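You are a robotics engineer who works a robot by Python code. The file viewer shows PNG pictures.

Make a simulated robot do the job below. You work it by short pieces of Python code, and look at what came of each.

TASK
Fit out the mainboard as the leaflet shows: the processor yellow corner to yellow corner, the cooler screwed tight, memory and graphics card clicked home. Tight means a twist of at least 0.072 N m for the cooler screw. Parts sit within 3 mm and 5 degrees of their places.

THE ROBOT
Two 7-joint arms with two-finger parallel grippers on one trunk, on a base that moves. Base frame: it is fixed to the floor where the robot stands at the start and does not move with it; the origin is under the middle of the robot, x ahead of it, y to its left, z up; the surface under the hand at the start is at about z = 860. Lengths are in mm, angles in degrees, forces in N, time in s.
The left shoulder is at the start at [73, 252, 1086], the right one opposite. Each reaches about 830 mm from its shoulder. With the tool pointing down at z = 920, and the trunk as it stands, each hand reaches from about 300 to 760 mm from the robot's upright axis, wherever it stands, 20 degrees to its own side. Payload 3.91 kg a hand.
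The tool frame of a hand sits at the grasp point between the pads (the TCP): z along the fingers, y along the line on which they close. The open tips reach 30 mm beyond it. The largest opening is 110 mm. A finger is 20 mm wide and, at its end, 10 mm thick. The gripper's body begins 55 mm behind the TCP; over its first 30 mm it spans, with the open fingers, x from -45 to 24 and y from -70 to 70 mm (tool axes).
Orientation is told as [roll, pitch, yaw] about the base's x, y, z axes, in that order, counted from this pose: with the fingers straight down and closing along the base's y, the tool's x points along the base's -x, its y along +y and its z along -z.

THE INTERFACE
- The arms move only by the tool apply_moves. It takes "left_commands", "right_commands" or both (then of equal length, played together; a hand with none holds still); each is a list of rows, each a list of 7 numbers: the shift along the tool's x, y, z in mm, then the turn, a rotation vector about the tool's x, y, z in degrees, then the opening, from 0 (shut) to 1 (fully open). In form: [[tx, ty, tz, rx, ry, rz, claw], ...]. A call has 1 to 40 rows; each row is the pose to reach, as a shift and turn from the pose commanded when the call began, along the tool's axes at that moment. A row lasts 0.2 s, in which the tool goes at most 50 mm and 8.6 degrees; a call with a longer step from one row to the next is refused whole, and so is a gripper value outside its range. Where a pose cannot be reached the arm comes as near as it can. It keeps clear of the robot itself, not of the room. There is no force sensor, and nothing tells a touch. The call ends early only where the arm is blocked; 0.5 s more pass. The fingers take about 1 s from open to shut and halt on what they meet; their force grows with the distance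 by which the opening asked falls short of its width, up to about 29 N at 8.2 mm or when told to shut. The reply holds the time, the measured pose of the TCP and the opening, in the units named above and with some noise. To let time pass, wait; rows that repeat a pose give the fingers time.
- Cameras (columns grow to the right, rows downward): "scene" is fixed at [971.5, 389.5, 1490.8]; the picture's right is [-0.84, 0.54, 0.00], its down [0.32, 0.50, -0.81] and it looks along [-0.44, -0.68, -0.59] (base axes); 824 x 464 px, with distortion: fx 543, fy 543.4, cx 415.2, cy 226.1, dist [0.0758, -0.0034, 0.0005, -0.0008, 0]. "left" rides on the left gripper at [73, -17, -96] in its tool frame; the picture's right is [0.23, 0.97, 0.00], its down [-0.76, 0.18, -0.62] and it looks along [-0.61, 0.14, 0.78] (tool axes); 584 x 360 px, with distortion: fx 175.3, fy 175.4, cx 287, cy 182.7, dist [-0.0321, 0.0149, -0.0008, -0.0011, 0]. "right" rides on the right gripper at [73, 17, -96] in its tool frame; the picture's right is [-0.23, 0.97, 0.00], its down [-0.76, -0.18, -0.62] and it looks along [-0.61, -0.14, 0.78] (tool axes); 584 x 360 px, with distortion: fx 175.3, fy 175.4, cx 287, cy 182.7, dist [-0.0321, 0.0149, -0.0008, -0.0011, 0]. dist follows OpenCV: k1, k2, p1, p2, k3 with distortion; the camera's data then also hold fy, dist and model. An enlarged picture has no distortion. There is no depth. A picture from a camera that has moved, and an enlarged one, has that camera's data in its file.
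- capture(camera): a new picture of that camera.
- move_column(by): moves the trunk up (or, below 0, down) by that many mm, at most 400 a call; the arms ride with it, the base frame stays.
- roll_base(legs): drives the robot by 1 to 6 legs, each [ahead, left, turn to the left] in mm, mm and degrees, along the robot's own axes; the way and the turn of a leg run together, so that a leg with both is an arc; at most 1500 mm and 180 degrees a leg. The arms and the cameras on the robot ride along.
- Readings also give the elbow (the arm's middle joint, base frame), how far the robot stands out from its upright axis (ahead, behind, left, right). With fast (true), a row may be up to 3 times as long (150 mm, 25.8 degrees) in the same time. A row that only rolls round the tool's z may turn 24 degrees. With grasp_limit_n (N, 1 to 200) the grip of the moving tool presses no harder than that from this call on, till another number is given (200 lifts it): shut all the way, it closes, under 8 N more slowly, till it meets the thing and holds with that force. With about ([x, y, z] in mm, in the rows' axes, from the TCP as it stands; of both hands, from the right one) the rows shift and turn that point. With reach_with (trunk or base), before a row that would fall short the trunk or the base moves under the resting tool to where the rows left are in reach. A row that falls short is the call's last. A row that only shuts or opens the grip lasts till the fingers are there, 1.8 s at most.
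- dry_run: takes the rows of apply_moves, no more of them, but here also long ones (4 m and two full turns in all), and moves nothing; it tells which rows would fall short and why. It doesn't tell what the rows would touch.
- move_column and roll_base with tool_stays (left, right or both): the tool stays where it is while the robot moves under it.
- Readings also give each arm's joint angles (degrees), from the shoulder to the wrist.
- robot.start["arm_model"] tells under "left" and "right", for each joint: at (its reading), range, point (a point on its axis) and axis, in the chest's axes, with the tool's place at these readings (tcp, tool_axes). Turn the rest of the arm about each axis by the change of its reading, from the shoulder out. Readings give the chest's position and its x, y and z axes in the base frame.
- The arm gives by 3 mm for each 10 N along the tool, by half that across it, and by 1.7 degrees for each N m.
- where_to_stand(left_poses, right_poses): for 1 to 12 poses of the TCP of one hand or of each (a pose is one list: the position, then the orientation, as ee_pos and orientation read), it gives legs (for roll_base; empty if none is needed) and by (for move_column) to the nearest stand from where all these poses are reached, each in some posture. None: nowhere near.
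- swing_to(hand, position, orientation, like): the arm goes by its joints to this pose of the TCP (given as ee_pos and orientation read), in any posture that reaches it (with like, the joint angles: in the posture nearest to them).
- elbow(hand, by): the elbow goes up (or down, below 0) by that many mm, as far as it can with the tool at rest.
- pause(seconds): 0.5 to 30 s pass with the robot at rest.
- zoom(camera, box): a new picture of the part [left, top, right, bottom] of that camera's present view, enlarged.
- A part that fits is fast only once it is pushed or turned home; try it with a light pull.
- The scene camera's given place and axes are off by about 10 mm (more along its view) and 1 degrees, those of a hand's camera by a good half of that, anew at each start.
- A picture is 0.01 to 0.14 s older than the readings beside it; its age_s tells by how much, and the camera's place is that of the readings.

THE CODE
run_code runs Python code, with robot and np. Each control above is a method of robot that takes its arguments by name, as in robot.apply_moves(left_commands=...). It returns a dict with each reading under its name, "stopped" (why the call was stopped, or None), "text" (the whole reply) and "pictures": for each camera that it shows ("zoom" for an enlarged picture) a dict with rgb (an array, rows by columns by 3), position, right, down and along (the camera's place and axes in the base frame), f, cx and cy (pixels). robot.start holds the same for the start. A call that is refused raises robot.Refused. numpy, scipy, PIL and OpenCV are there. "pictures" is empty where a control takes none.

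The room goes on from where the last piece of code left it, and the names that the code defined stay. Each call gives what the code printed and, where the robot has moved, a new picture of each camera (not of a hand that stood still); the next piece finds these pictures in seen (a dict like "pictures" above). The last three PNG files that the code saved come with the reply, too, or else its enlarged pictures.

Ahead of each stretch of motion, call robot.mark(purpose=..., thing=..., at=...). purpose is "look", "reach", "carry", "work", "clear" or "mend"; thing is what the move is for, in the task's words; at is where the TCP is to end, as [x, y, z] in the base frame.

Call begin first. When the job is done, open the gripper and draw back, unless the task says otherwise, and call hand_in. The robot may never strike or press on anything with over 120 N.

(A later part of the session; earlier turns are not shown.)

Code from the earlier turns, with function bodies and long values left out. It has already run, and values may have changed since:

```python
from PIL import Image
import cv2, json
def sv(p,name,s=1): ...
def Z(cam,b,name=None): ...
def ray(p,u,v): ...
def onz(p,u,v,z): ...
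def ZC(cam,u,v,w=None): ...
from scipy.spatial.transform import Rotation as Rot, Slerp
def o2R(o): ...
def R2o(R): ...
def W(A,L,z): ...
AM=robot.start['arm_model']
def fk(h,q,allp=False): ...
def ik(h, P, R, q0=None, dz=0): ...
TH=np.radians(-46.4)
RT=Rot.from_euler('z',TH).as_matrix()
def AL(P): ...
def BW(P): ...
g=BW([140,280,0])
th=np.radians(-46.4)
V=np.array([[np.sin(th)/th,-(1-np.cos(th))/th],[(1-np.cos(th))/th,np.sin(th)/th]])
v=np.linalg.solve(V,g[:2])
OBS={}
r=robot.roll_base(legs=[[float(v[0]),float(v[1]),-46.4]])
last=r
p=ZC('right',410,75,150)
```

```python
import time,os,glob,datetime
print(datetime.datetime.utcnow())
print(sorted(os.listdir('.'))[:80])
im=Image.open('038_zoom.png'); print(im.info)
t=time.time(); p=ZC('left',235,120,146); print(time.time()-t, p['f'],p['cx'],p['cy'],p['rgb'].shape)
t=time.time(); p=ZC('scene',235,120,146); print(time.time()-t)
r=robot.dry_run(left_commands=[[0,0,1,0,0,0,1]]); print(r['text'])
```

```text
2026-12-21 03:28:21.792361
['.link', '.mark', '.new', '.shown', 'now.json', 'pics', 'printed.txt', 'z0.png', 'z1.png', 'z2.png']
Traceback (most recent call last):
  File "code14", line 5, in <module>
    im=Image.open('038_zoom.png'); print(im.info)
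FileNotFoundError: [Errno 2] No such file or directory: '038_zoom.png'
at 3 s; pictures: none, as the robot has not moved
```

```python
fs=sorted(os.listdir('pics')); print(fs)
im=Image.open('pics/'+[f for f in fs if 'zoom' in f][-1]); print(im.info)
t=time.time(); p=ZC('left',235,120,146); print(time.time()-t, p['f'],p['cx'],p['cy'],p['rgb'].shape)
r=robot.dry_run(left_commands=[[0,0,1,0,0,0,1]]); print(r['text'])
```

```text
['000_left.json', '000_left.png', '000_right.json', '000_right.png', '000_scene.json', '000_scene.png', '001_left.json', '001_left.png', '001_right.json', '001_right.png', '001_scene.json', '001_scene.png', '002_zoom.json', '002_zoom.png', '003_zoom.json', '003_zoom.png', '004_zoom.json', '004_zoom.png', '005_zoom.json', '005_zoom.png', '006_zoom.json', '006_zoom.png', '007_zoom.json', '007_zoom.png', '008_zoom.json', '008_zoom.png', '009_zoom.json', '009_zoom.png', '010_zoom.json', '010_zoom.png', '011_zoom.json', '011_zoom.png', '012_zoom.json', '012_zoom.png', '013_zoom.json', '013_zoom.png', '014_zoom.json', '014_zoom.png', '015_zoom.json', '015_zoom.png', '016_zoom.json', '016_zoom.png', '017_zoom.json', '017_zoom.png', '018_zoom.json', '018_zoom.png', '019_zoom.json', '019_zoom.png', '020_zoom.json', '020_zoom.png', '021_zoom.json', '021_zoom.png', '022_zoom.json', '022_zoom.png', '023_zoom.json', '023_zoom.png', '024_zoom.json', '024_zoom.png', '025_zoom.json', '025_zoom.png', '026_right.json', '026_right.png', '027_right.json', '027_right.png', '028_right.json', '028_right.png', '029_right.json', '029_right.png', '030_right.json', '030_right.png', '031_right.json', '031_right.png', '033_left.json', '033_left.png', '033_right.json', '033_right.png', '033_scene.json', '033_scene.png', '034_zoom.json', '034_zoom.png', '035_zoom.json', '035_zoom.png',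 '036_zoom.json', '036_zoom.png', '037_zoom.json', '037_zoom.png', '038_zoom.json', '038_zoom.png', '040_left.json', '040_left.png', '040_right.json', '040_right.png', '040_scene.json', '040_scene.png', '041_zoom.json', '041_zoom.png', '042_zoom.json', '042_zoom.png', '043_zoom.json', '043_zoom.png']
{}
1.2817094326019287 689.6 499.1 428.9 (359, 584, 3)
every row is in reach
at 3 s; pictures: scene, 044_zoom.png
```

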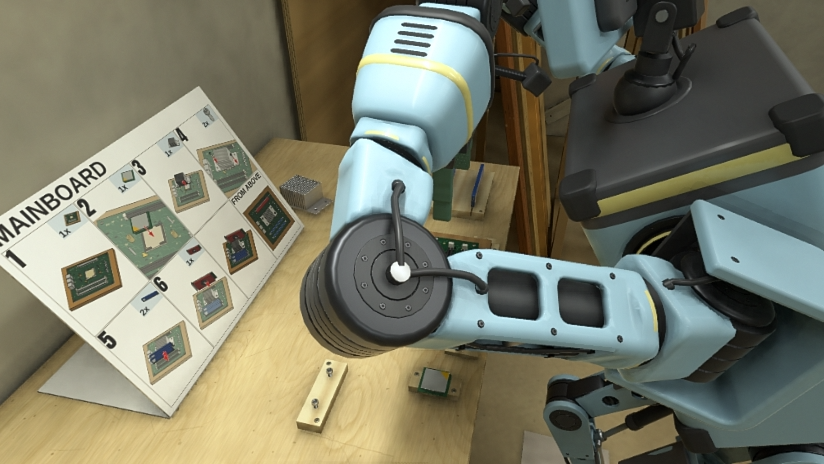

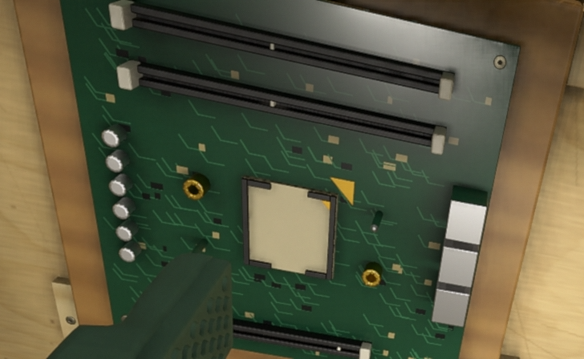

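```python
def loadpic(n):
    f=[x for x in os.listdir('pics') if x.startswith('%03d_'%n[0]+n[1]) and x.endswith('.json')][0]
    j=json.load(open('pics/'+f)); p={k:(np.array(v) if isinstance(v,list) else v) for k,v in j.items()}
    p['rgb']=np.array(Image.open('pics/'+f.replace('.json','.png')).convert('RGB')); return p
print(open('pics/038_zoom.json').read())
VIEWS={}
def camR(p):
    M=np.c_[p['right'],p['down'],p['along']]; u,s,vt=np.linalg.svd(M); return u@vt
def newview(name,cam,full,tiles=None):
    # pose kept in the table-aligned frame (A,L,z)
    VIEWS[name]=dict(cam=cam,pos=AL(full['position']),R=RT.T@camR(full),full=full,tiles=tiles or [],d=np.zeros(6))
    return VIEWS[name]
MOUNT={c:np.zeros(6) for c in ['scene','left','right']}
def vpose(v,mount=None,d=None):
    if isinstance(v,str): v=VIEWS[v]
    m=MOUNT[v['cam']] if mount is None else mount
    d=v['d'] if d is None else d
    R=v['R']@Rot.from_rotvec(np.radians(m[3:])).as_matrix(); pos=v['pos']+v['R']@m[:3]
    return pos+d[:3],Rot.from_rotvec(np.radians(d[3:])).as_matrix()@R
def nproj(v,P):
    pos,R=vpose(v); c=(np.asarray(P,float)-pos)@R; return c[...,:2]/c[...,2:3],c[...,2]
def n2pix(p,xy):
    x,y=xy[...,0],xy[...,1]
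    if 'dist' in p:
        k1,k2,p1,p2,k3=p['dist']; r2=x*x+y*y; k=1+k1*r2+k2*r2*r2+k3*r2**3
        x,y=x*k+2*p1*x*y+p2*(r2+2*x*x),y*k+p1*(r2+2*y*y)+2*p2*x*y
    return np.stack([p['cx']+p['f']*x,p['cy']+p.get('fy',p['f'])*y],-1)
def pix2n(p,u,v):
    f=p['f']; fy=p.get('fy',f)
    if 'dist' in p:
        K=np.array([[f,0,p['cx']],[0,fy,p['cy']],[0,0,1]])
        return cv2.undistortPoints(np.array([[[u,v]]],float),K,np.array(p['dist'])).ravel()
    return np.array([(u-p['cx'])/f,(v-p['cy'])/fy])
def nray(v,xy):
    pos,R=vpose(v); d=R@np.r_[xy,1]; return pos,d/np.linalg.norm(d)
def nonz(v,xy,z):
    o,d=nray(v,xy); return o+d*(z-o[2])/d[2]
def tile(name,P,zoom=4,save=None,s=1.5):
    v=VIEWS[name]; uv=n2pix(v['full'],nproj(v,P)[0]); W=v['full']['rgb'].shape[1]
    p=ZC(v['cam'],uv[0],uv[1],W/zoom); v['tiles'].append(p)
    if np.linalg.norm(AL(p['position'])-v['pos'])>0.01: print('pose differs',AL(p['position'])-v['pos'])
    if save: sv(p,save,s)
    return p
def snap(name,cam,pts=(),zoom=4):
    full=robot.capture(camera=cam)['pictures'][cam]; newview(name,cam,full)
    for P in pts: tile(name,P,zoom)
    return VIEWS[name]
snap('L1','left',[[a,l,875] for a in (480,560,640) for l in (200,330,480,640)]+[[500,20,880],[620,20,880],[560,730,870]],4.5)
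snap('R1','right',[[a,l,875] for a in (490,570,650) for l in (-30,80,220,340)]+[[845,98,880],[620,540,880]],4.5)
```

```text
{"position": [971.5, 389.5, 1490.8], "right": [-0.8421, 0.5393, 0.0], "down": [0.3173, 0.4955, -0.8086], "along": [-0.4361, -0.6809, -0.5883], "f": 1929.1, "cx": 412.5, "cy": 39.3, "age_s": 0.026}
at 3 s; pictures: 075_zoom.png, 076_zoom.png, 077_zoom.png
```

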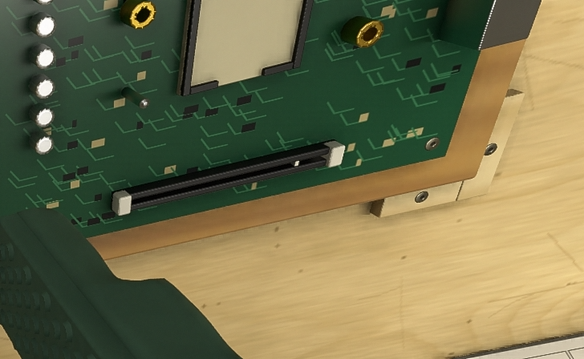

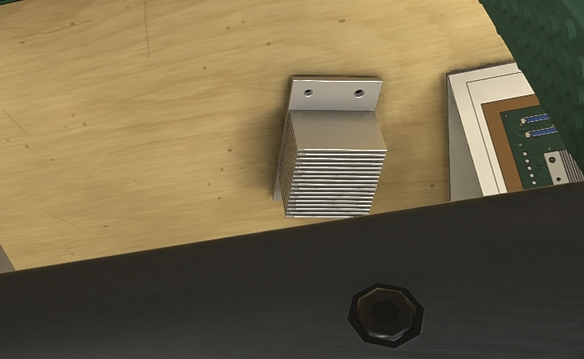

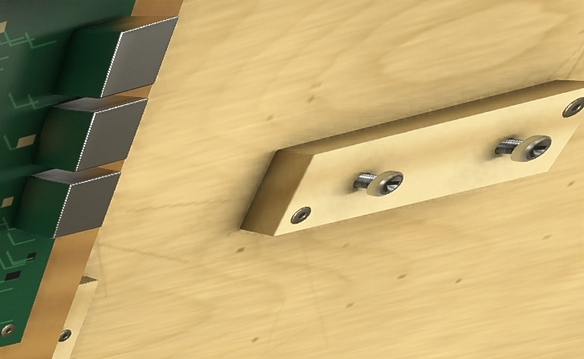

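```python
newview('S0','scene',robot.start['pictures']['scene']); newview('R0','right',robot.start['pictures']['right']); newview('L0','left',robot.start['pictures']['left'])
for i in list(range(2,26))+[34,35,36,37,38]:
    p=loadpic((i,'zoom'))
    for n in ['S0','R0','L0']:
        if np.linalg.norm(AL(p['position'])-VIEWS[n]['pos'])<0.01: VIEWS[n]['tiles'].append(p)
print({n:len(v['tiles']) for n,v in VIEWS.items()})
def render(name,Pgrid,gain=True,tiles=None):
    v=VIEWS[name]; xy,dep=nproj(v,Pgrid)
    out=np.zeros(Pgrid.shape[:2]+(3,),np.uint8); got=np.zeros(Pgrid.shape[:2],bool); idx=-np.ones(Pgrid.shape[:2],int)
    ps=[v['full']]+sorted(v['tiles'] if tiles is None else tiles,key=lambda p:round(np.log(p['f'])*5))
    for i,p in enumerate(ps):
        uv=n2pix(p,xy).astype(np.float32); H,W=p['rgb'].shape[:2]
        m=(dep>5)&(uv[...,0]>1)&(uv[...,0]<W-2)&(uv[...,1]>1)&(uv[...,1]<H-2)&(np.abs(xy).max(-1)<2.2)
        if not m.any(): continue
        im=cv2.remap(p['rgb'],uv[...,0],uv[...,1],cv2.INTER_CUBIC)
        out[m]=im[m]; got|=m; idx[m]=i
    return out,idx
def ogrid(z,Ar,Lr,res):
    # picture: up = +A, right = -L
    a=Ar[1]-np.arange(int(round((Ar[1]-Ar[0])/res))+1)*res; l=Lr[1]-np.arange(int(round((Lr[1]-Lr[0])/res))+1)*res
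    G=np.zeros((len(a),len(l),3)); G[...,0]=a[:,None]; G[...,1]=l[None,:]; G[...,2]=z; return G
def ortho(name,z,Ar,Lr,res,grid=None):
    G=ogrid(z,Ar,Lr,res); im,idx=render(name,G)
    if grid:
        im=im.copy()
        for a in np.arange(np.ceil(Ar[0]/grid)*grid,Ar[1]+.01,grid):
            y=int(round((Ar[1]-a)/res)); cv2.line(im,(0,y),(8,y),(255,0,255),1); cv2.putText(im,'%g'%a,(9,y+4),0,0.38,(255,0,255),1)
            for l in np.arange(np.ceil(Lr[0]/grid)*grid,Lr[1]+.01,grid):
                x=int(round((Lr[1]-l)/res)); cv2.drawMarker(im,(x,y),(255,0,255),0,3,1)
        for l in np.arange(np.ceil(Lr[0]/grid)*grid,Lr[1]+.01,grid):
            x=int(round((Lr[1]-l)/res)); cv2.line(im,(x,0),(x,8),(255,0,255),1); cv2.putText(im,'%g'%l,(x-12,20),0,0.38,(255,0,255),1)
    return im
def put(ims,name,axis=1):
    if not isinstance(ims,(list,tuple)): ims=[ims]
    Image.fromarray(np.concatenate(ims,axis)).save(name)
put([ortho(n,880,(440,690),(160,410),0.5,50) for n in ['S0','L1','R1']],'z0.png')
put([ortho(n,880,(440,690),(160,410),0.5,50) for n in ['L0','R0']],'z1.png')
```

```text
{'L1': 15, 'R1': 14, 'S0': 18, 'R0': 6, 'L0': 5}
at 3 s; pictures: z0.png, z1.png
```

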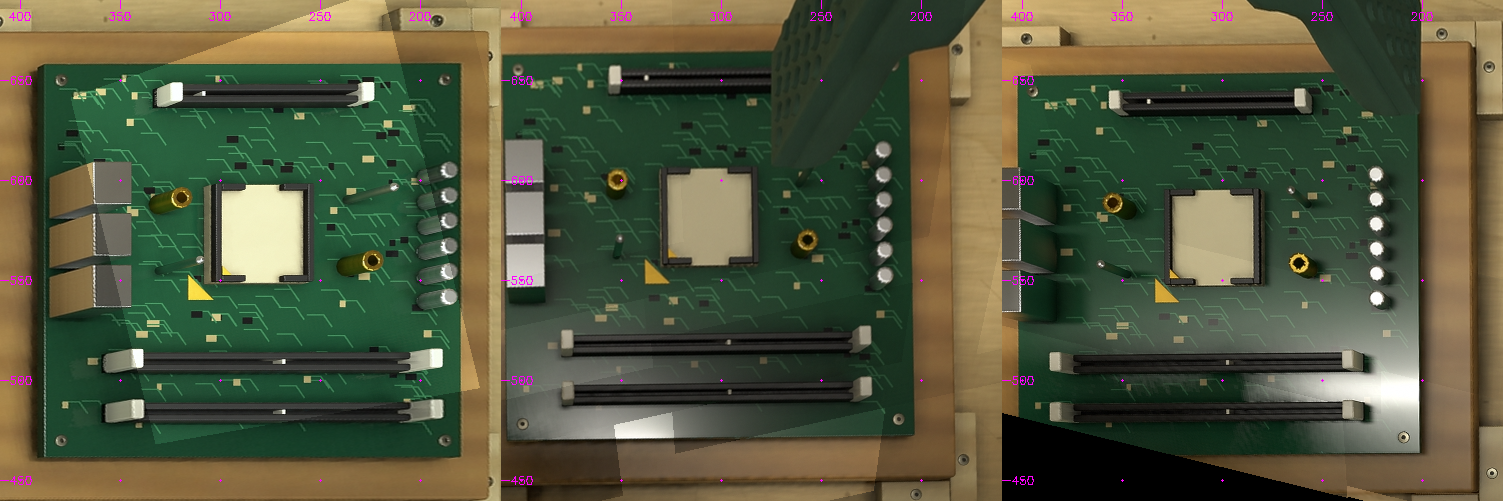

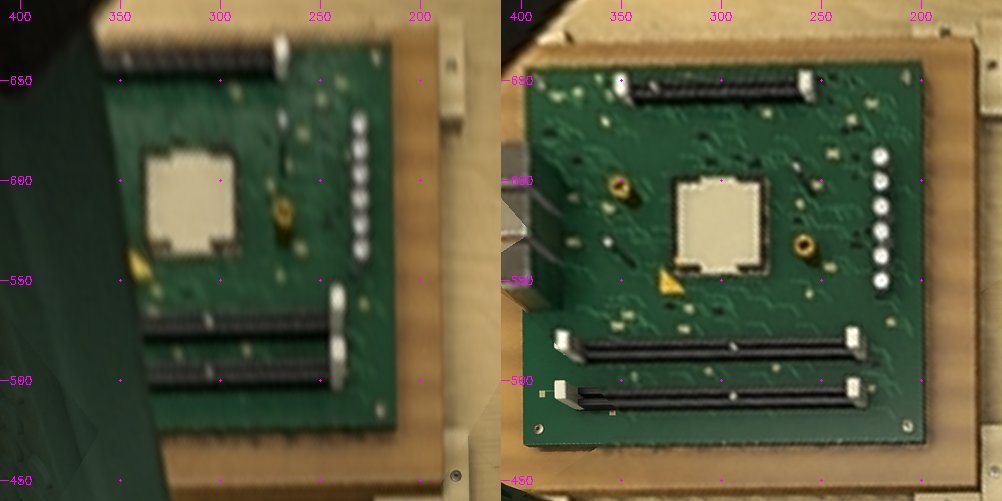

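```python
from scipy.sparse import lil_matrix
PL={'pcb':884.,'tab':860.}
LM={}   # id -> dict(P,plane,ref)
OB={}   # (view,id) -> xy
def hp(im,res,s=2.5):
    g=np.log(im.astype(np.float32).mean(-1)+12)
    g=cv2.GaussianBlur(g,(0,0),max(0.25/res,0.6)); return g-cv2.GaussianBlur(g,(0,0),s/res)
def subpix(c):
    y,x=np.unravel_index(np.argmax(c),c.shape)
    if y in(0,c.shape[0]-1) or x in (0,c.shape[1]-1): return None
    dx=0.5*(c[y,x-1]-c[y,x+1])/(c[y,x-1]-2*c[y,x]+c[y,x+1]-1e-12); dy=0.5*(c[y-1,x]-c[y+1,x])/(c[y-1,x]-2*c[y,x]+c[y+1,x]-1e-12)
    return x+dx,y+dy,c[y,x]
def patch(name,P,h,res):
    G=ogrid(P[2],(P[0]-h,P[0]+h),(P[1]-h,P[1]+h),res); return render(name,G)
def match1(name,i,off=(0,0),h=5,srch=3,res=0.25,need_tile=True):
    lm=LM[i]; z=lm['P'][2]
    Pr=nonz(lm['ref'],OB[(lm['ref'],i)],z)
    T,_=patch(lm['ref'],Pr,h+2,res); Pq=lm['P']+[off[0],off[1],0]
    I,idx=patch(name,Pq,h+srch+2,res)
    k=int(2/res)
    if (idx<(1 if need_tile else 0)).mean()>0.15: return None
    c=cv2.matchTemplate(hp(I,res)[k:-k,k:-k],hp(T,res)[k:-k,k:-k],cv2.TM_CCOEFF_NORMED)
    s=subpix(c)
    if s is None: return None
    Q=Pq+[srch-s[1]*res,srch-s[0]*res,0]
    return Q,s[2]
def addlm(ref,plane,Ar,Lr,n,mind,maskf=None,res=0.25,q=0.02):
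    G=ogrid(PL[plane],Ar,Lr,res); im,idx=render(ref,G); g=hp(im,res)
    m=(idx>=1)
    if maskf is not None: m&=maskf(G,im)
    m=cv2.erode(m.astype(np.uint8),np.ones((int(8/res),)*2,np.uint8))
    c=cv2.goodFeaturesToTrack(g,n,q,mind/res,mask=m,blockSize=int(3/res))
    ids=[]
    for x,y in c[:,0]:
        P=G[int(y),int(x)].copy(); i='%s%d'%(plane,len(LM)); LM[i]=dict(P=P,plane=plane,ref=ref); OB[(ref,i)]=nproj(ref,P)[0]; ids.append(i)
        cv2.circle(im,(int(x),int(y)),int(4/res),(255,0,255),1)
    return ids,im
def boxes(bs):
    def f(G,im):
        m=np.ones(G.shape[:2],bool)
        for a0,a1,l0,l1 in bs: m&=~((G[...,0]>a0)&(G[...,0]<a1)&(G[...,1]>l0)&(G[...,1]<l1))
        return m
    return f
PL['pcb']=880.
ids,im=addlm('S0','pcb',(463,657),(182,386),150,6,boxes([(634,650,222,335),(530,610,343,390),(548,600,252,310),(583,598,312,336),(552,567,218,244),(587,600,210,240),(550,563,307,333),(535,610,180,203),(502,518,187,361),(477,492,187,361)]))
put(im,'z0.png'); print(len(ids))
put([ortho(n,860,(420,800),(-80,700),0.7,50) for n in ['S0']],'z1.png')
```

```text
136
at 3 s; pictures: z0.png, z1.png
```

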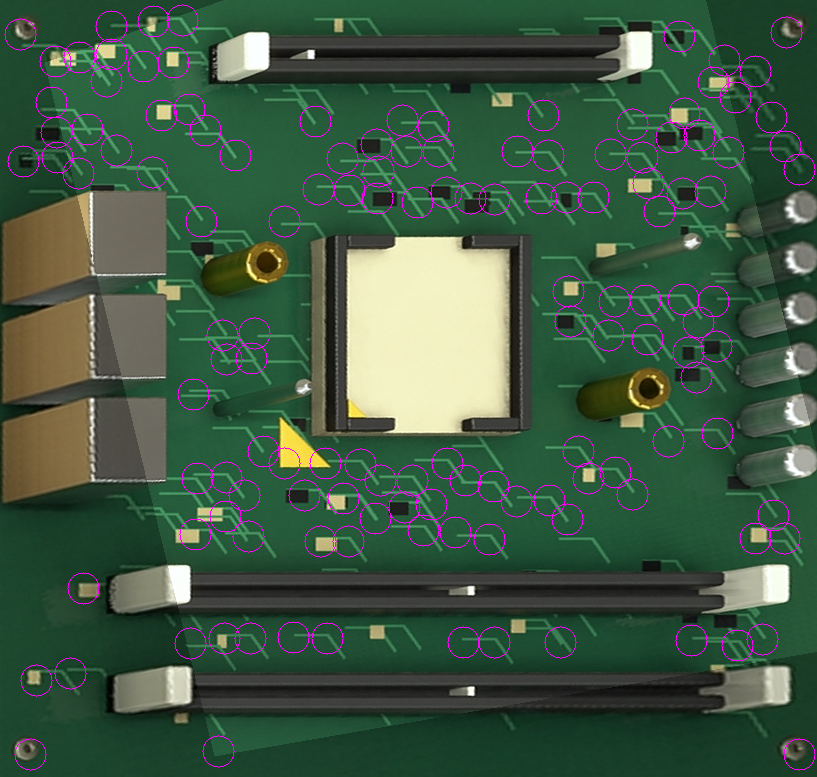

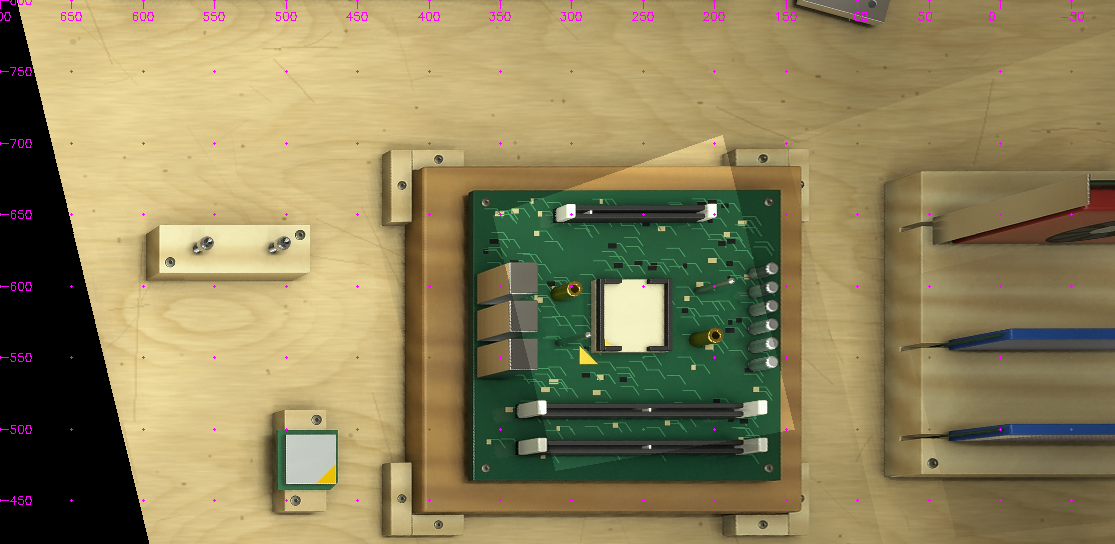

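```python
PRI={'scene':(10,1.0),'left':(4,0.5),'right':(4,0.5)}
def BA(verbose=True,rej=5):
    cnt={}
    for (v,i) in OB: cnt[i]=cnt.get(i,0)+1
    ids=[i for i in LM if cnt.get(i,0)>=2]; ii={i:k for k,i in enumerate(ids)}
    obs=[(v,i) for (v,i) in OB if i in ii]
    vs=sorted({v for v,i in obs}); vi={v:k for k,v in enumerate(vs)}
    cams=['scene','left','right']; pls=list(PL)
    o_v=np.array([vi[v] for v,i in obs]); o_i=np.array([ii[i] for v,i in obs]); o_xy=np.array([OB[o] for o in obs])
    plidx=np.array([pls.index(LM[i]['plane']) if LM[i]['plane'] else -1 for i in ids])
    o_s=np.array([(1.2e-4 if VIEWS[v]['cam']=='scene' else 5e-4)*VIEWS[v].get('sig',1) for v,i in obs])
    nv=len(vs); a0=18; a1=a0+6*nv; a2=a1+len(pls)
    x0=np.r_[np.concatenate([MOUNT[c] for c in cams]),np.concatenate([VIEWS[v]['d'] for v in vs]),[PL[k] for k in pls],np.array([LM[i]['P'] for i in ids]).ravel()]
    sm=np.concatenate([[PRI[c][0]]*3+[PRI[c][1]]*3 for c in cams])
    sd=np.concatenate([VIEWS[v].get('sd',[0.01]*3+[0.001]*3 if VIEWS[v]['cam']=='scene' else [0.5]*3+[0.1]*3) for v in vs])
    wob=np.ones(len(obs))
    def res(x):
        M={c:x[6*k:6*k+6] for k,c in enumerate(cams)}
        ps=[vpose(v,M[VIEWS[v]['cam']],x[a0+6*k:a0+6*k+6]) for k,v in enumerate(vs)]
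        pos=np.array([p[0] for p in ps]); R=np.array([p[1] for p in ps]); P=x[a2:].reshape(-1,3)
        c=np.einsum('ni,nij->nj',P[o_i]-pos[o_v],R[o_v]); e=(c[:,:2]/c[:,2:]-o_xy)/o_s[:,None]*wob[:,None]
        pz=np.where(plidx>=0,(P[:,2]-x[a1:a2][plidx])/0.05,(P[:,2]-880)/200)
        return np.r_[e.ravel(),pz,x[:18]/sm,x[a0:a1]/sd,(x[a1:a2]-870)/100]
    x=x0.copy(); nl=len(ids); no=len(obs)
    import scipy.sparse as sp, scipy.sparse.linalg as spl
    for it in range(12):
        wob[:]=1; r0=res(x); en=np.linalg.norm(r0[:2*no].reshape(-1,2),axis=1); wob[:]=1/np.sqrt(1+(en/(2.0 if it>3 else 20))**2)
        r0=res(x); J=np.zeros((len(r0),a2))
        for k in range(a2):
            xx=x.copy(); xx[k]+=1e-4; J[:,k]=(res(xx)-r0)/1e-4
        rows=[];cols=[];vals=[]
        for k in range(3):
            xx=x.copy(); xx[a2+k::3]+=1e-4; dr=(res(xx)-r0)/1e-4
            rows+=[np.arange(2*no),2*no+np.arange(nl)]; cols+=[np.repeat(o_i,2)*3+k,np.arange(nl)*3+k]; vals+=[dr[:2*no],dr[2*no:2*no+nl]]
        Jl=sp.csr_matrix((np.concatenate(vals),(np.concatenate(rows),np.concatenate(cols))),shape=(len(r0),3*nl))
        Jf=sp.hstack([sp.csr_matrix(J),Jl]).tocsr(); H=(Jf.T@Jf).toarray(); dx=-np.linalg.solve(H+1e-9*np.eye(len(H)),Jf.T@r0); x=x+dx
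        if it>5 and np.abs(dx).max()<0.005: break
    wob[:]=1; en=np.linalg.norm(res(x)[:2*no].reshape(-1,2),axis=1)
    for k,c in enumerate(cams): MOUNT[c]=x[6*k:6*k+6]
    for k,v in enumerate(vs): VIEWS[v]['d']=x[a0+6*k:a0+6*k+6]
    for k,n in enumerate(pls): PL[n]=x[a1+k]
    for k,i in enumerate(ids): LM[i]['P']=x[a2+3*k:a2+3*k+3].copy()
    for i in LM:
        if i not in ii and (LM[i]['ref'],i) in OB: LM[i]['P']=nonz(LM[i]['ref'],OB[(LM[i]['ref'],i)],PL[LM[i]['plane']] if LM[i]['plane'] else LM[i]['P'][2])
    nr=0
    for o,e in zip(obs,en):
        if rej and e>rej and o[0]!=LM[o[1]]['ref']: del OB[o]; nr+=1
    if verbose:
        C=np.linalg.inv(H+1e-9*np.eye(len(H))); s=np.sqrt(np.diag(C))
        for k,c in enumerate(cams): print(c,MOUNT[c].round(2),'+-',s[6*k:6*k+6].round(2))
        print({n:(round(PL[n],2),round(s[a1+k],2)) for k,n in enumerate(pls)},'rejected',nr)
        for k,v in enumerate(vs): print(' ',v,(o_v==k).sum(),'med',np.median(en[o_v==k]).round(2),VIEWS[v]['d'].round(2))
def matchall(name,ids=None,srch=3,h=5,thr=0.6,res=0.25,need_tile=True,off=(0,0)):
    n=0; D=[]
    for i in (ids or list(LM)):
        if LM[i]['ref']==name or LM[i].get('gone'): continue
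        OB.pop((name,i),None)
        xy,dep=nproj(name,LM[i]['P'])
        if dep<20 or np.abs(xy).max()>1.8: continue
        m=match1(name,i,off,h,srch,res,need_tile)
        if m and m[1]>thr: OB[(name,i)]=nproj(name,m[0])[0]; n+=1; D.append((m[0]-LM[i]['P'])[:2])
    print(name,'matched',n,np.median(D,0).round(2) if D else None)
for n,off in [('L1',(8,14)),('R1',(-3,17)),('R0',(3,14))]:
    matchall(n,srch=8,h=7,thr=0.55,res=0.35,off=off,need_tile=(n!='R0'))
VIEWS['R0']['sig']=2;VIEWS['L0']['sig']=3
BA()
```

```text
L1 matched 18 [ 7.97 21.3 ]
R1 matched 106 [-2.71 18.56]
R0 matched 77 [ 3.75 15.58]
scene [-2.75  8.45  7.21 -0.26 -0.43 -0.17] +- [4.84 3.79 6.96 0.06 0.23 0.16]
left [-0.2  -3.23 -1.16 -0.26  0.11  0.48] +- [3.   2.63 2.55 0.27 0.36 0.29]
right [ 5.15  3.17 -1.11 -0.29  0.3   0.25] +- [1.42 2.11 2.32 0.12 0.19 0.22]
{'pcb': (np.float64(884.3), np.float64(3.99)), 'tab': (np.float64(870.0), np.float64(100.0))} rejected 4
  L1 18 med 0.46 [-0.05 -0.01 -0.02  0.02 -0.01 -0.01]
  R0 77 med 0.53 [-0.07 -0.02  0.3   0.08 -0.07  0.05]
  R1 106 med 0.39 [ 0.11  0.04 -0.25  0.    0.09 -0.05]
  S0 114 med 0.35 [ 0. -0. -0.  0. -0.  0.]
at 3 s; pictures: none, as the robot has not moved
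```

```python
PL['tab']=860.
# wood screws picked in the top view of the scene camera (old pose, z=860)
old=dict(MOUNT); m0=MOUNT['scene'].copy(); MOUNT['scene']=np.zeros(6)
ws={'wsA':(170,262,876),'wsB':(300,235,876),'wsC':(317,420,872),'wsD':(295,501,872),'wsE':(402,498,872),'wsF':(438,524,872),'wsG':(763,525,872),'wsH':(402,185,872),'wsI':(438,159,872),'wsJ':(763,158,872),'wsK':(932,463,874)}
tmp={k:nproj('S0',np.array([800-y*0.7,700-x*0.7,860]))[0] for k,(x,y,z) in ws.items()}
MOUNT['scene']=m0
for k,xy in tmp.items():
    LM[k]=dict(P=nonz('S0',xy,ws[k][2]),plane=None,ref='S0'); OB[('S0',k)]=xy
ids,im=addlm('S0','tab',(425,790),(-60,660),120,12,boxes([(420,705,140,460),(440,520,470,540),(595,650,490,625),(455,690,-90,105),(775,800,90,170)]),res=0.4,q=0.03)
put(im,'z0.png')
for it in range(2):
    for n in ['L1','R1','R0']:
        matchall(n,srch=5 if it==0 else 2,h=5,thr=0.65,res=0.3,need_tile=(n!='R0'))
    matchall('L0',srch=5,h=7,thr=0.6,res=0.4,need_tile=True)
    BA(verbose=it==1)
for k in ws: print(k,LM[k]['P'].round(1),[v for v,i in OB if i==k])
print(sum(1 for v,i in OB if i.startswith('tab') and v!='S0'))
```

```text
L1 matched 175 [-0.17  0.42]
R1 matched 152 [ 0.01 -0.01]
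R0 matched 67 [0.06 0.11]
L0 matched 32 [-1.19  2.7 ]
L1 matched 175 [-0.02 -0.03]
R1 matched 156 [-0.02 -0.02]
R0 matched 68 [-0.03 -0.06]
L0 matched 40 [0.3  0.11]
scene [-2.26  6.95 10.28 -0.25 -0.41 -0.17] +- [4.58 3.46 6.38 0.01 0.21 0.15]
left [ 1.47 -3.6  -1.68 -0.2  -0.29  0.27] +- [2.72 2.29 2.49 0.08 0.17 0.21]
right [ 4.82  2.95 -1.27 -0.33  0.35  0.31] +- [1.18 1.89 2.24 0.08 0.17 0.21]
{'pcb': (np.float64(886.3), np.float64(3.72)), 'tab': (np.float64(862.41), np.float64(3.83))} rejected 11
  L0 40 med 1.3 [-0.02 -0.19  0.12 -0.09  0.04 -0.05]
  L1 175 med 0.3 [ 0.09  0.13 -0.13  0.03 -0.11  0.03]
  R0 68 med 0.61 [-0.05  0.14  0.57  0.06 -0.09  0.03]
  R1 156 med 0.28 [-0.03 -0.07 -0.53  0.04  0.09 -0.03]
  S0 224 med 0.29 [ 0. -0. -0.  0. -0.  0.]
wsA [612.4 600.  876. ] ['S0']
wsB [629.9 515.5 878.4] ['S0', 'L1', 'R1']
wsC [507.8 500.3 874.5] ['S0', 'L1', 'R0']
wsD [453.5 514.8 874.7] ['S0', 'L0']
wsE [456.5 439.9 870.5] ['S0', 'L1']
wsF [439.2 415.7 870.6] ['S0', 'L1', 'L0']
wsG [440.  198.5 870.5] ['S0', 'L1', 'L0']
wsH [666.9 441.6 870.7] ['S0', 'L1', 'R1']
wsI [684.7 417.3 870.5] ['S0', 'L1', 'R1']
wsJ [685.8 201.9 872. ] ['S0']
wsK [480.9 100.8 880.8] ['S0', 'L1', 'R0', 'L0']
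140
at 3 s; pictures: z0.png
```

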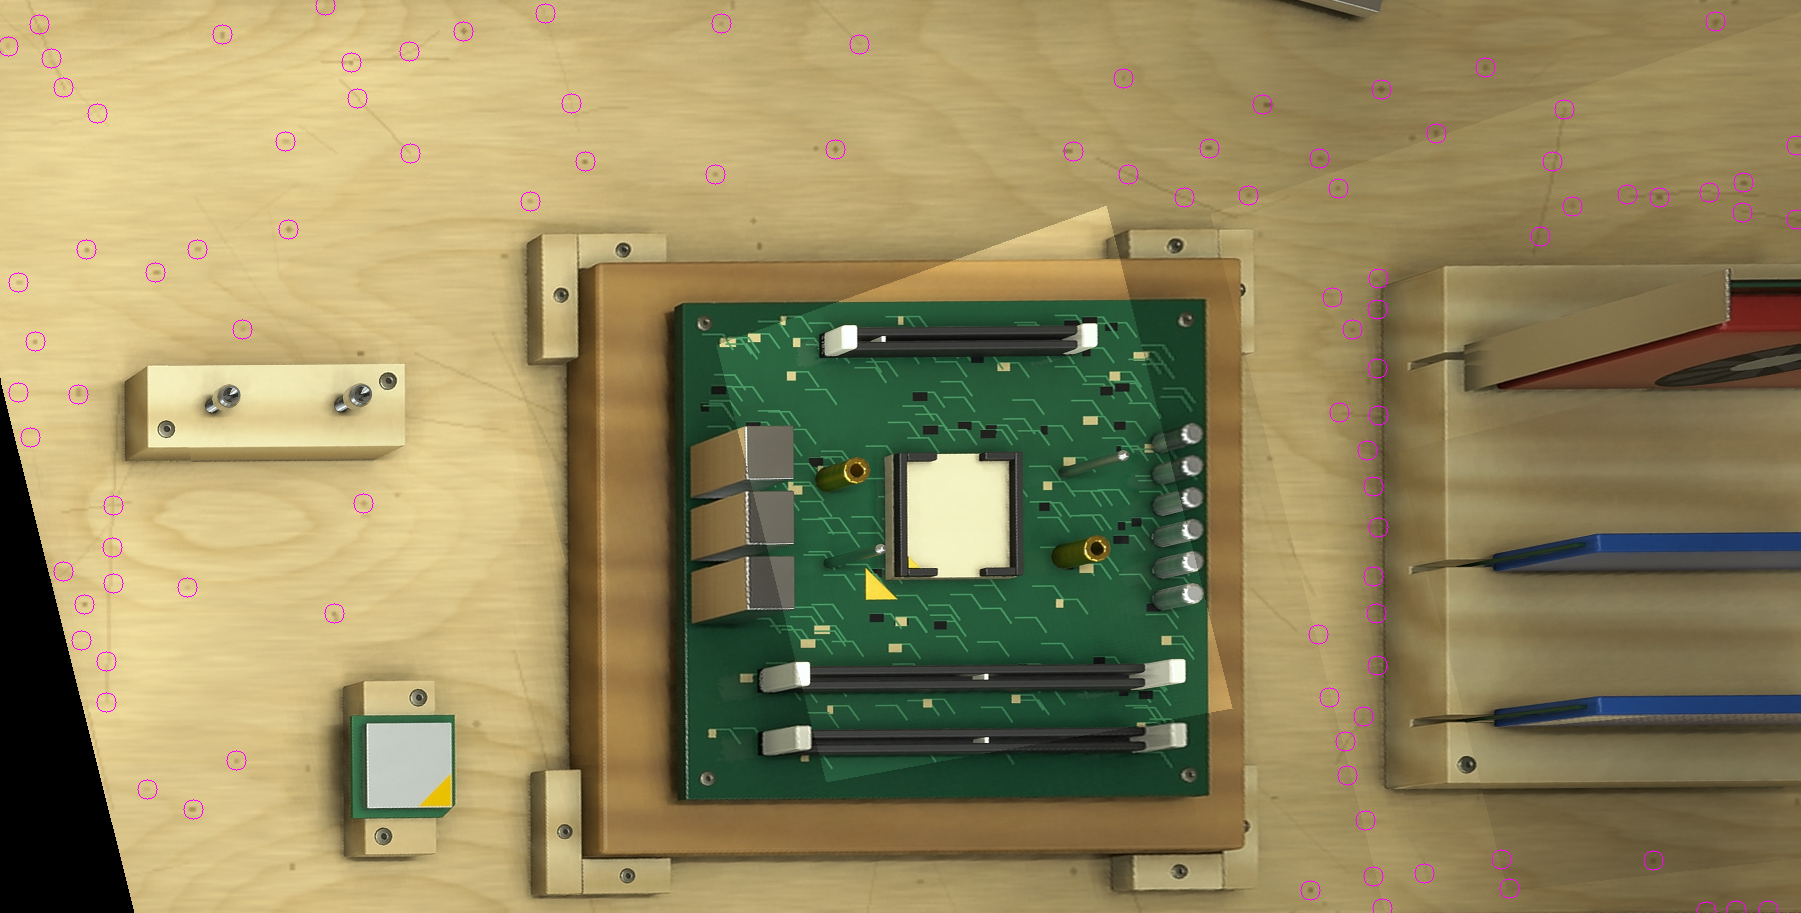

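```python
FT={}
FT['L-']=ZC('left',200,165,80); FT['L+']=ZC('left',368,192,80)
FT['R-']=ZC('right',205,187,80); FT['R+']=ZC('right',372,153,80)
def up(im,s): return cv2.resize(im,None,fx=s,fy=s,interpolation=cv2.INTER_CUBIC)
def gam(im,g=0.6): return (255*(im/255.)**g).astype(np.uint8)
put([gam(FT['L-']['rgb']),gam(FT['L+']['rgb'])],'z0.png'); put([gam(FT['R-']['rgb']),gam(FT['R+']['rgb'])],'z1.png')
print({k:(p['f'],p['cx'],p['cy']) for k,p in FT.items()})
```

```text
{'L-': (1259.9, 922.3, 307.8), 'L+': (1252.2, -293.9, 111.6), 'R-': (1259.9, 886.0, 147.7), 'R+': (1249.7, -321.6, 393.7)}
at 3 s; pictures: z0.png, z1.png
```

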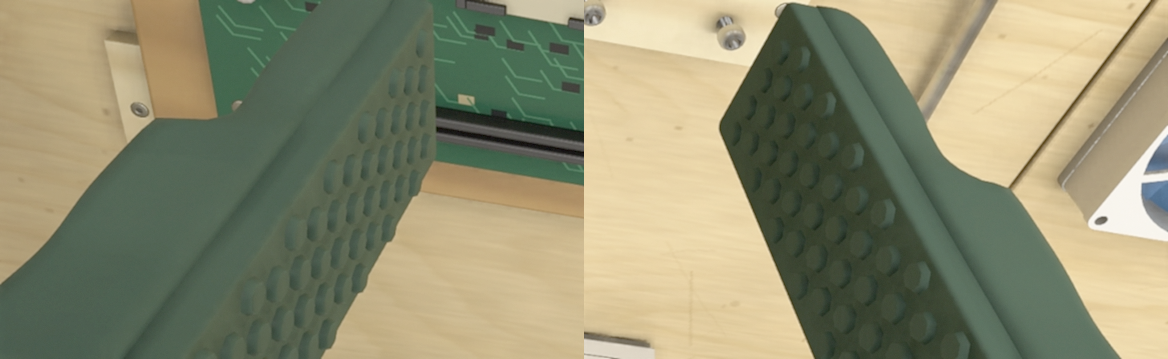

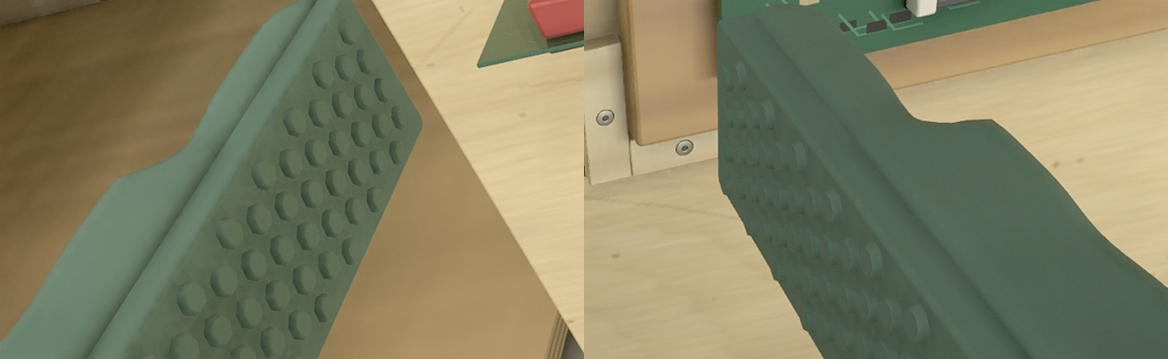

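```python
# nominal mounts
NOM={}
for c,t in [('left',[73,-17,-96]),('right',[73,17,-96])]:
    Rs=[]
    for rd,pic in [(robot.start,robot.start['pictures'][c]),(last,VIEWS[c[0].upper()+'1']['full'])]:
        Rt=o2R(rd[c+'_orientation']); Rs.append(Rt.T@camR(pic)); print(c,(Rt.T@(pic['position']-np.array(rd[c+'_ee_pos']))).round(1))
    NOM[c]=(np.array(t,float),Rot.from_matrix(Rs).mean().as_matrix()); print(NOM[c][1].T.round(4))
def campose_tool(c,m=None):
    m=MOUNT[c] if m is None else m; t,R=NOM[c]
    return t+R@m[:3],R@Rot.from_rotvec(np.radians(m[3:])).as_matrix()
def tproj(c,p,P,m=None):
    t,R=campose_tool(c,m); q=(np.asarray(P,float)-t)@R; return n2pix(p,q[...,:2]/q[...,2:3])
FT['L-']=ZC('left',208,156,80); FT['L+']=ZC('left',364,184,80)
FT['R-']=ZC('right',210,178,80); FT['R+']=ZC('right',366,146,80)
def fingerplot(keys,name):
    ims=[]
    for k in keys:
        c='left' if k[0]=='L' else 'right'; sg=1 if k[1]=='+' else -1; p=FT[k]; im=up(gam(p['rgb']),1.5).copy(); y=55*sg if c=='left' else 54.8*sg
        for poly in ([[10,y,-20],[10,y,30],[-10,y,30],[-10,y,-20]],[[10,y,30],[10,y+10*sg,30],[10,y+10*sg,10]]):
            uv=(tproj(c,p,poly)+.5)*1.5-.5; cv2.polylines(im,[np.round(uv*16).astype(np.int32)],False,(255,0,255),1,cv2.LINE_AA,4)
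        ims.append(im)
    put(ims,name)
fingerplot(['L-','L+'],'z0.png'); fingerplot(['R-','R+'],'z1.png')
```

```text
left [ 72.1 -17.6 -96.2]
left [ 73.6 -18.9 -96.2]
[[ 2.274e-01  9.738e-01 -3.000e-04]
 [-7.621e-01  1.778e-01 -6.226e-01]
 [-6.062e-01  1.418e-01  7.825e-01]]
right [ 72.5  17.1 -93.7]
right [ 72.5  17.9 -94.7]
[[-2.277e-01  9.737e-01 -3.000e-04]
 [-7.616e-01 -1.783e-01 -6.230e-01]
 [-6.067e-01 -1.416e-01  7.822e-01]]
at 3 s; pictures: z0.png, z1.png
```

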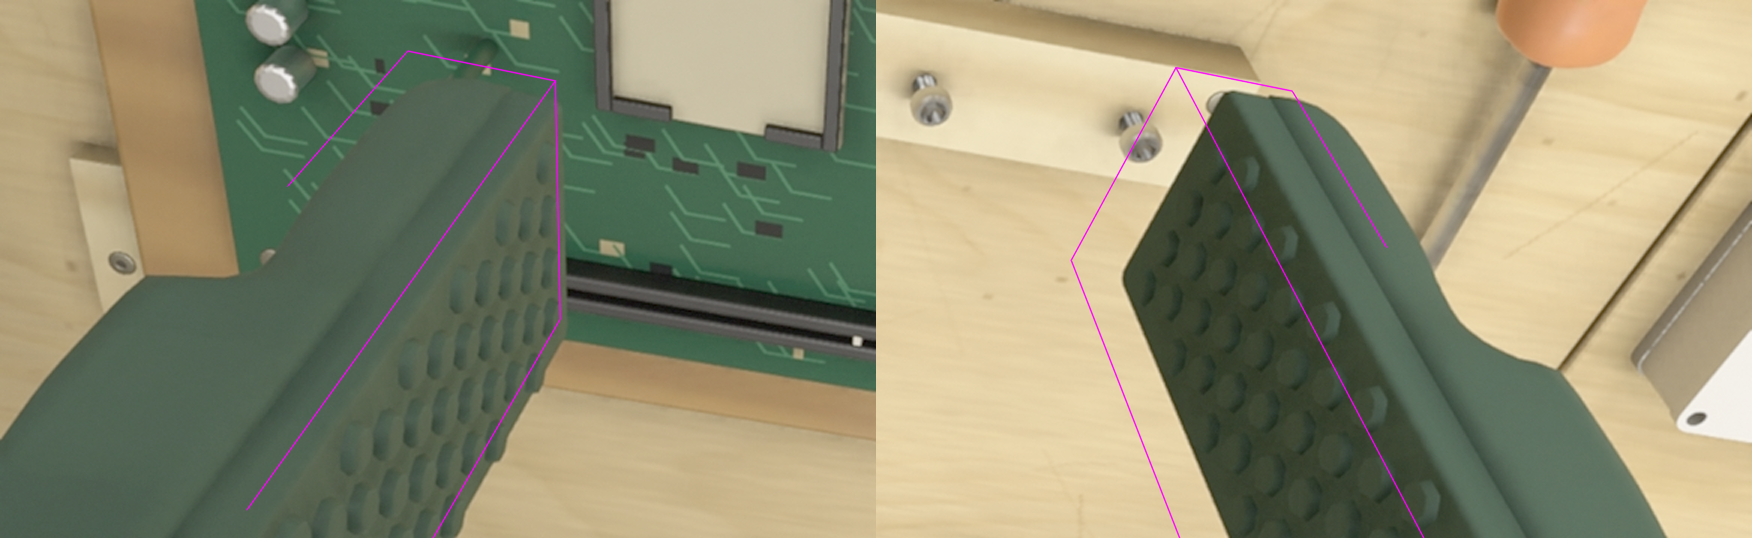

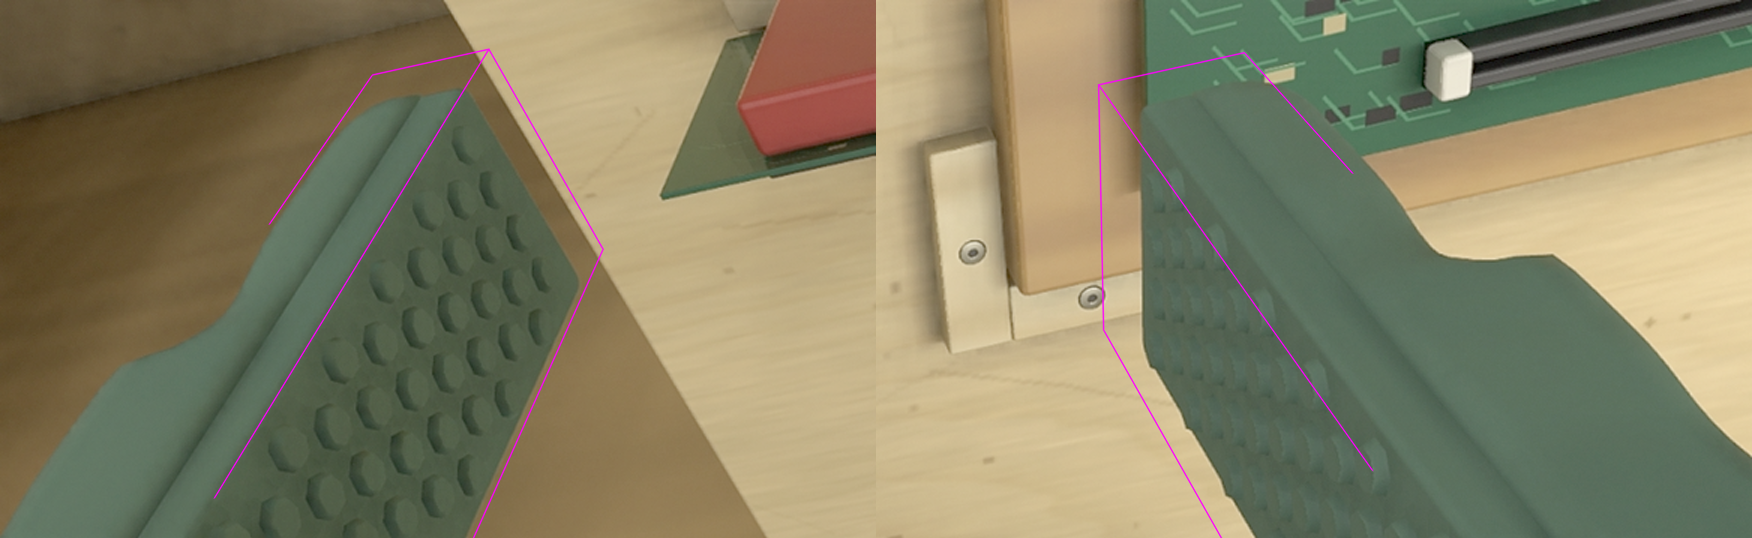

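```python
NOM['left']=(np.array([72.8,-17.4,-95.5]),NOM['left'][1]); NOM['right']=(np.array([72.8,17.4,-95.5]),NOM['right'][1])
FO=[]
for k,(a,b) in {'L-':((562,100),(567,340)),'L+':((350,88),(245,277)),'R-':((463,86),(581,284)),'R+':((267,105),(268,360))}.items():
    c='left' if k[0]=='L' else 'right'; sg=1 if k[1]=='+' else -1; y=sg*(55.4 if c=='left' else 55.3)
    for x,uv in ((10,a),(-10,b)):
        FO.append((c,np.array([x,y,30.]),pix2n(FT[k],(uv[0]+.5)/1.5-.5,(uv[1]+.5)/1.5-.5)))
def fres(M):
    out=[]
    for c,P,xy in FO:
        t,R=campose_tool(c,M[c]); q=(P-t)@R; out.append((q[:2]/q[2]-xy)*q[2]/0.4)
    return np.concatenate(out)
import inspect
src=open('/dev/null').read()
def BA(verbose=True,rej=5,show=None):
    cnt={}
    for (v,i) in OB: cnt[i]=cnt.get(i,0)+1
    ids=[i for i in LM if cnt.get(i,0)>=2]; ii={i:k for k,i in enumerate(ids)}
    obs=[(v,i) for (v,i) in OB if i in ii]
    vs=sorted({v for v,i in obs}); vi={v:k for k,v in enumerate(vs)}
    cams=['scene','left','right']; pls=list(PL)
    o_v=np.array([vi[v] for v,i in obs]); o_i=np.array([ii[i] for v,i in obs]); o_xy=np.array([OB[o] for o in obs])
    plidx=np.array([pls.index(LM[i]['plane']) if LM[i]['plane'] else -1 for i in ids])
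    o_s=np.array([(1.2e-4 if VIEWS[v]['cam']=='scene' else 5e-4)*VIEWS[v].get('sig',1) for v,i in obs])
    nv=len(vs); a0=18; a1=a0+6*nv; a2=a1+len(pls)
    x0=np.r_[np.concatenate([MOUNT[c] for c in cams]),np.concatenate([VIEWS[v]['d'] for v in vs]),[PL[k] for k in pls],np.array([LM[i]['P'] for i in ids]).ravel()]
    sm=np.concatenate([[PRI[c][0]]*3+[PRI[c][1]]*3 for c in cams])
    sd=np.concatenate([VIEWS[v].get('sd',[0.01]*3+[0.001]*3 if VIEWS[v]['cam']=='scene' else [0.5]*3+[0.1]*3) for v in vs])
    wob=np.ones(len(obs))
    vR=np.array([VIEWS[v]['R'] for v in vs]); vP=np.array([VIEWS[v]['pos'] for v in vs]); vc=np.array([cams.index(VIEWS[v]['cam']) for v in vs])
    def res(x):
        M={c:x[6*k:6*k+6] for k,c in enumerate(cams)}; Mm=x[:18].reshape(3,6)[vc]; D=x[a0:a1].reshape(-1,6)
        R=Rot.from_rotvec(np.radians(D[:,3:])).as_matrix()@vR@Rot.from_rotvec(np.radians(Mm[:,3:])).as_matrix()
        pos=vP+np.einsum('nij,nj->ni',vR,Mm[:,:3])+D[:,:3]; P=x[a2:].reshape(-1,3)
        c=np.einsum('ni,nij->nj',P[o_i]-pos[o_v],R[o_v]); e=(c[:,:2]/c[:,2:]-o_xy)/o_s[:,None]*wob[:,None]
        pz=np.where(plidx>=0,(P[:,2]-x[a1:a2][plidx])/0.05,(P[:,2]-880)/200)
        return np.r_[e.ravel(),pz,x[:18]/sm,x[a0:a1]/sd,(x[a1:a2]-870)/100,fres(M)]
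    x=x0.copy(); nl=len(ids); no=len(obs)
    import scipy.sparse as sp
    for it in range(10):
        wob[:]=1; r0=res(x); en=np.linalg.norm(r0[:2*no].reshape(-1,2),axis=1); wob[:]=1/np.sqrt(1+(en/(1.5 if it>1 else 20))**2)
        r0=res(x); J=np.zeros((len(r0),a2))
        for k in range(a2):
            xx=x.copy(); xx[k]+=1e-4; J[:,k]=(res(xx)-r0)/1e-4
        rows=[];cols=[];vals=[]
        for k in range(3):
            xx=x.copy(); xx[a2+k::3]+=1e-4; dr=(res(xx)-r0)/1e-4
            rows+=[np.arange(2*no),2*no+np.arange(nl)]; cols+=[np.repeat(o_i,2)*3+k,np.arange(nl)*3+k]; vals+=[dr[:2*no],dr[2*no:2*no+nl]]
        Jl=sp.csr_matrix((np.concatenate(vals),(np.concatenate(rows),np.concatenate(cols))),shape=(len(r0),3*nl))
        Jf=sp.hstack([sp.csr_matrix(J),Jl]).tocsr(); H=(Jf.T@Jf).toarray(); dx=-np.linalg.solve(H+1e-9*np.eye(len(H)),Jf.T@r0); x=x+dx
        if it>3 and np.abs(dx[:a2]).max()<0.005: break
    wob[:]=1; en=np.linalg.norm(res(x)[:2*no].reshape(-1,2),axis=1)
    for k,c in enumerate(cams): MOUNT[c]=x[6*k:6*k+6]
    for k,v in enumerate(vs): VIEWS[v]['d']=x[a0+6*k:a0+6*k+6]
    for k,n in enumerate(pls): PL[n]=x[a1+k]
    for k,i in enumerate(ids): LM[i]['P']=x[a2+3*k:a2+3*k+3].copy()
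    for i in LM:
        if i not in ii and (LM[i]['ref'],i) in OB: LM[i]['P']=nonz(LM[i]['ref'],OB[(LM[i]['ref'],i)],PL[LM[i]['plane']] if LM[i]['plane'] else LM[i]['P'][2])
    nr=0
    for o,e in zip(obs,en):
        if rej and e>rej and o[0]!=LM[o[1]]['ref']: del OB[o]; nr+=1
    if verbose:
        C=np.linalg.inv(H+1e-9*np.eye(len(H))); s=np.sqrt(np.diag(C))
        for k,c in enumerate(cams): print(c,MOUNT[c].round(2),'+-',s[6*k:6*k+6].round(2))
        print({n:(float(round(PL[n],2)),float(round(s[a1+k],2))) for k,n in enumerate(pls)},'rejected',nr,'finger rms',np.sqrt((fres(MOUNT)**2).mean()).round(2))
        for k,v in enumerate(vs):
            if show is None or v in show: print(' ',v,(o_v==k).sum(),'med',np.median(en[o_v==k]).round(2),VIEWS[v]['d'].round(2))
BA(); print((fres(MOUNT)*0.4).round(2).reshape(-1,2).tolist())
fingerplot(['L-','L+'],'z0.png')
put([ortho(n,878,(450,515),(480,545),0.13,10) for n in ['S0','L1']],'z1.png')
put([ortho(n,893,(540,615),(245,365),0.2,10) for n in ['S0','L1','R1']],'z2.png')
```

```text
scene [-4.15  8.87 16.52 -0.25 -0.28 -0.09] +- [1.32 0.65 1.44 0.01 0.07 0.05]
left [-0.3  -5.41  1.87 -0.2  -0.37  0.42] +- [0.31 0.27 0.43 0.08 0.09 0.09]
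right [ 3.97  0.12  2.92 -0.33  0.26  0.4 ] +- [0.29 0.28 0.41 0.08 0.09 0.09]
{'pcb': (882.92, 0.83), 'tab': (859.12, 0.87)} rejected 2 finger rms 0.66
  L0 36 med 1.14 [-0.01 -0.22  0.01 -0.12  0.06 -0.04]
  L1 174 med 0.29 [ 0.13  0.14 -0.68  0.   -0.1   0.05]
  R0 66 med 0.59 [-0.17  0.05  0.79  0.08 -0.11  0.02]
  R1 152 med 0.26 [ 0.03  0.06 -0.07  0.05  0.09 -0.05]
  S0 218 med 0.28 [ 0. -0. -0.  0. -0.  0.]
[[-0.15, -0.26], [-0.13, -0.0], [0.38, -0.05], [-0.1, 0.55], [0.21, -0.2], [0.38, 0.19], [-0.37, 0.02], [-0.31, -0.25]]
at 3 s; pictures: z0.png, z1.png, z2.png
```

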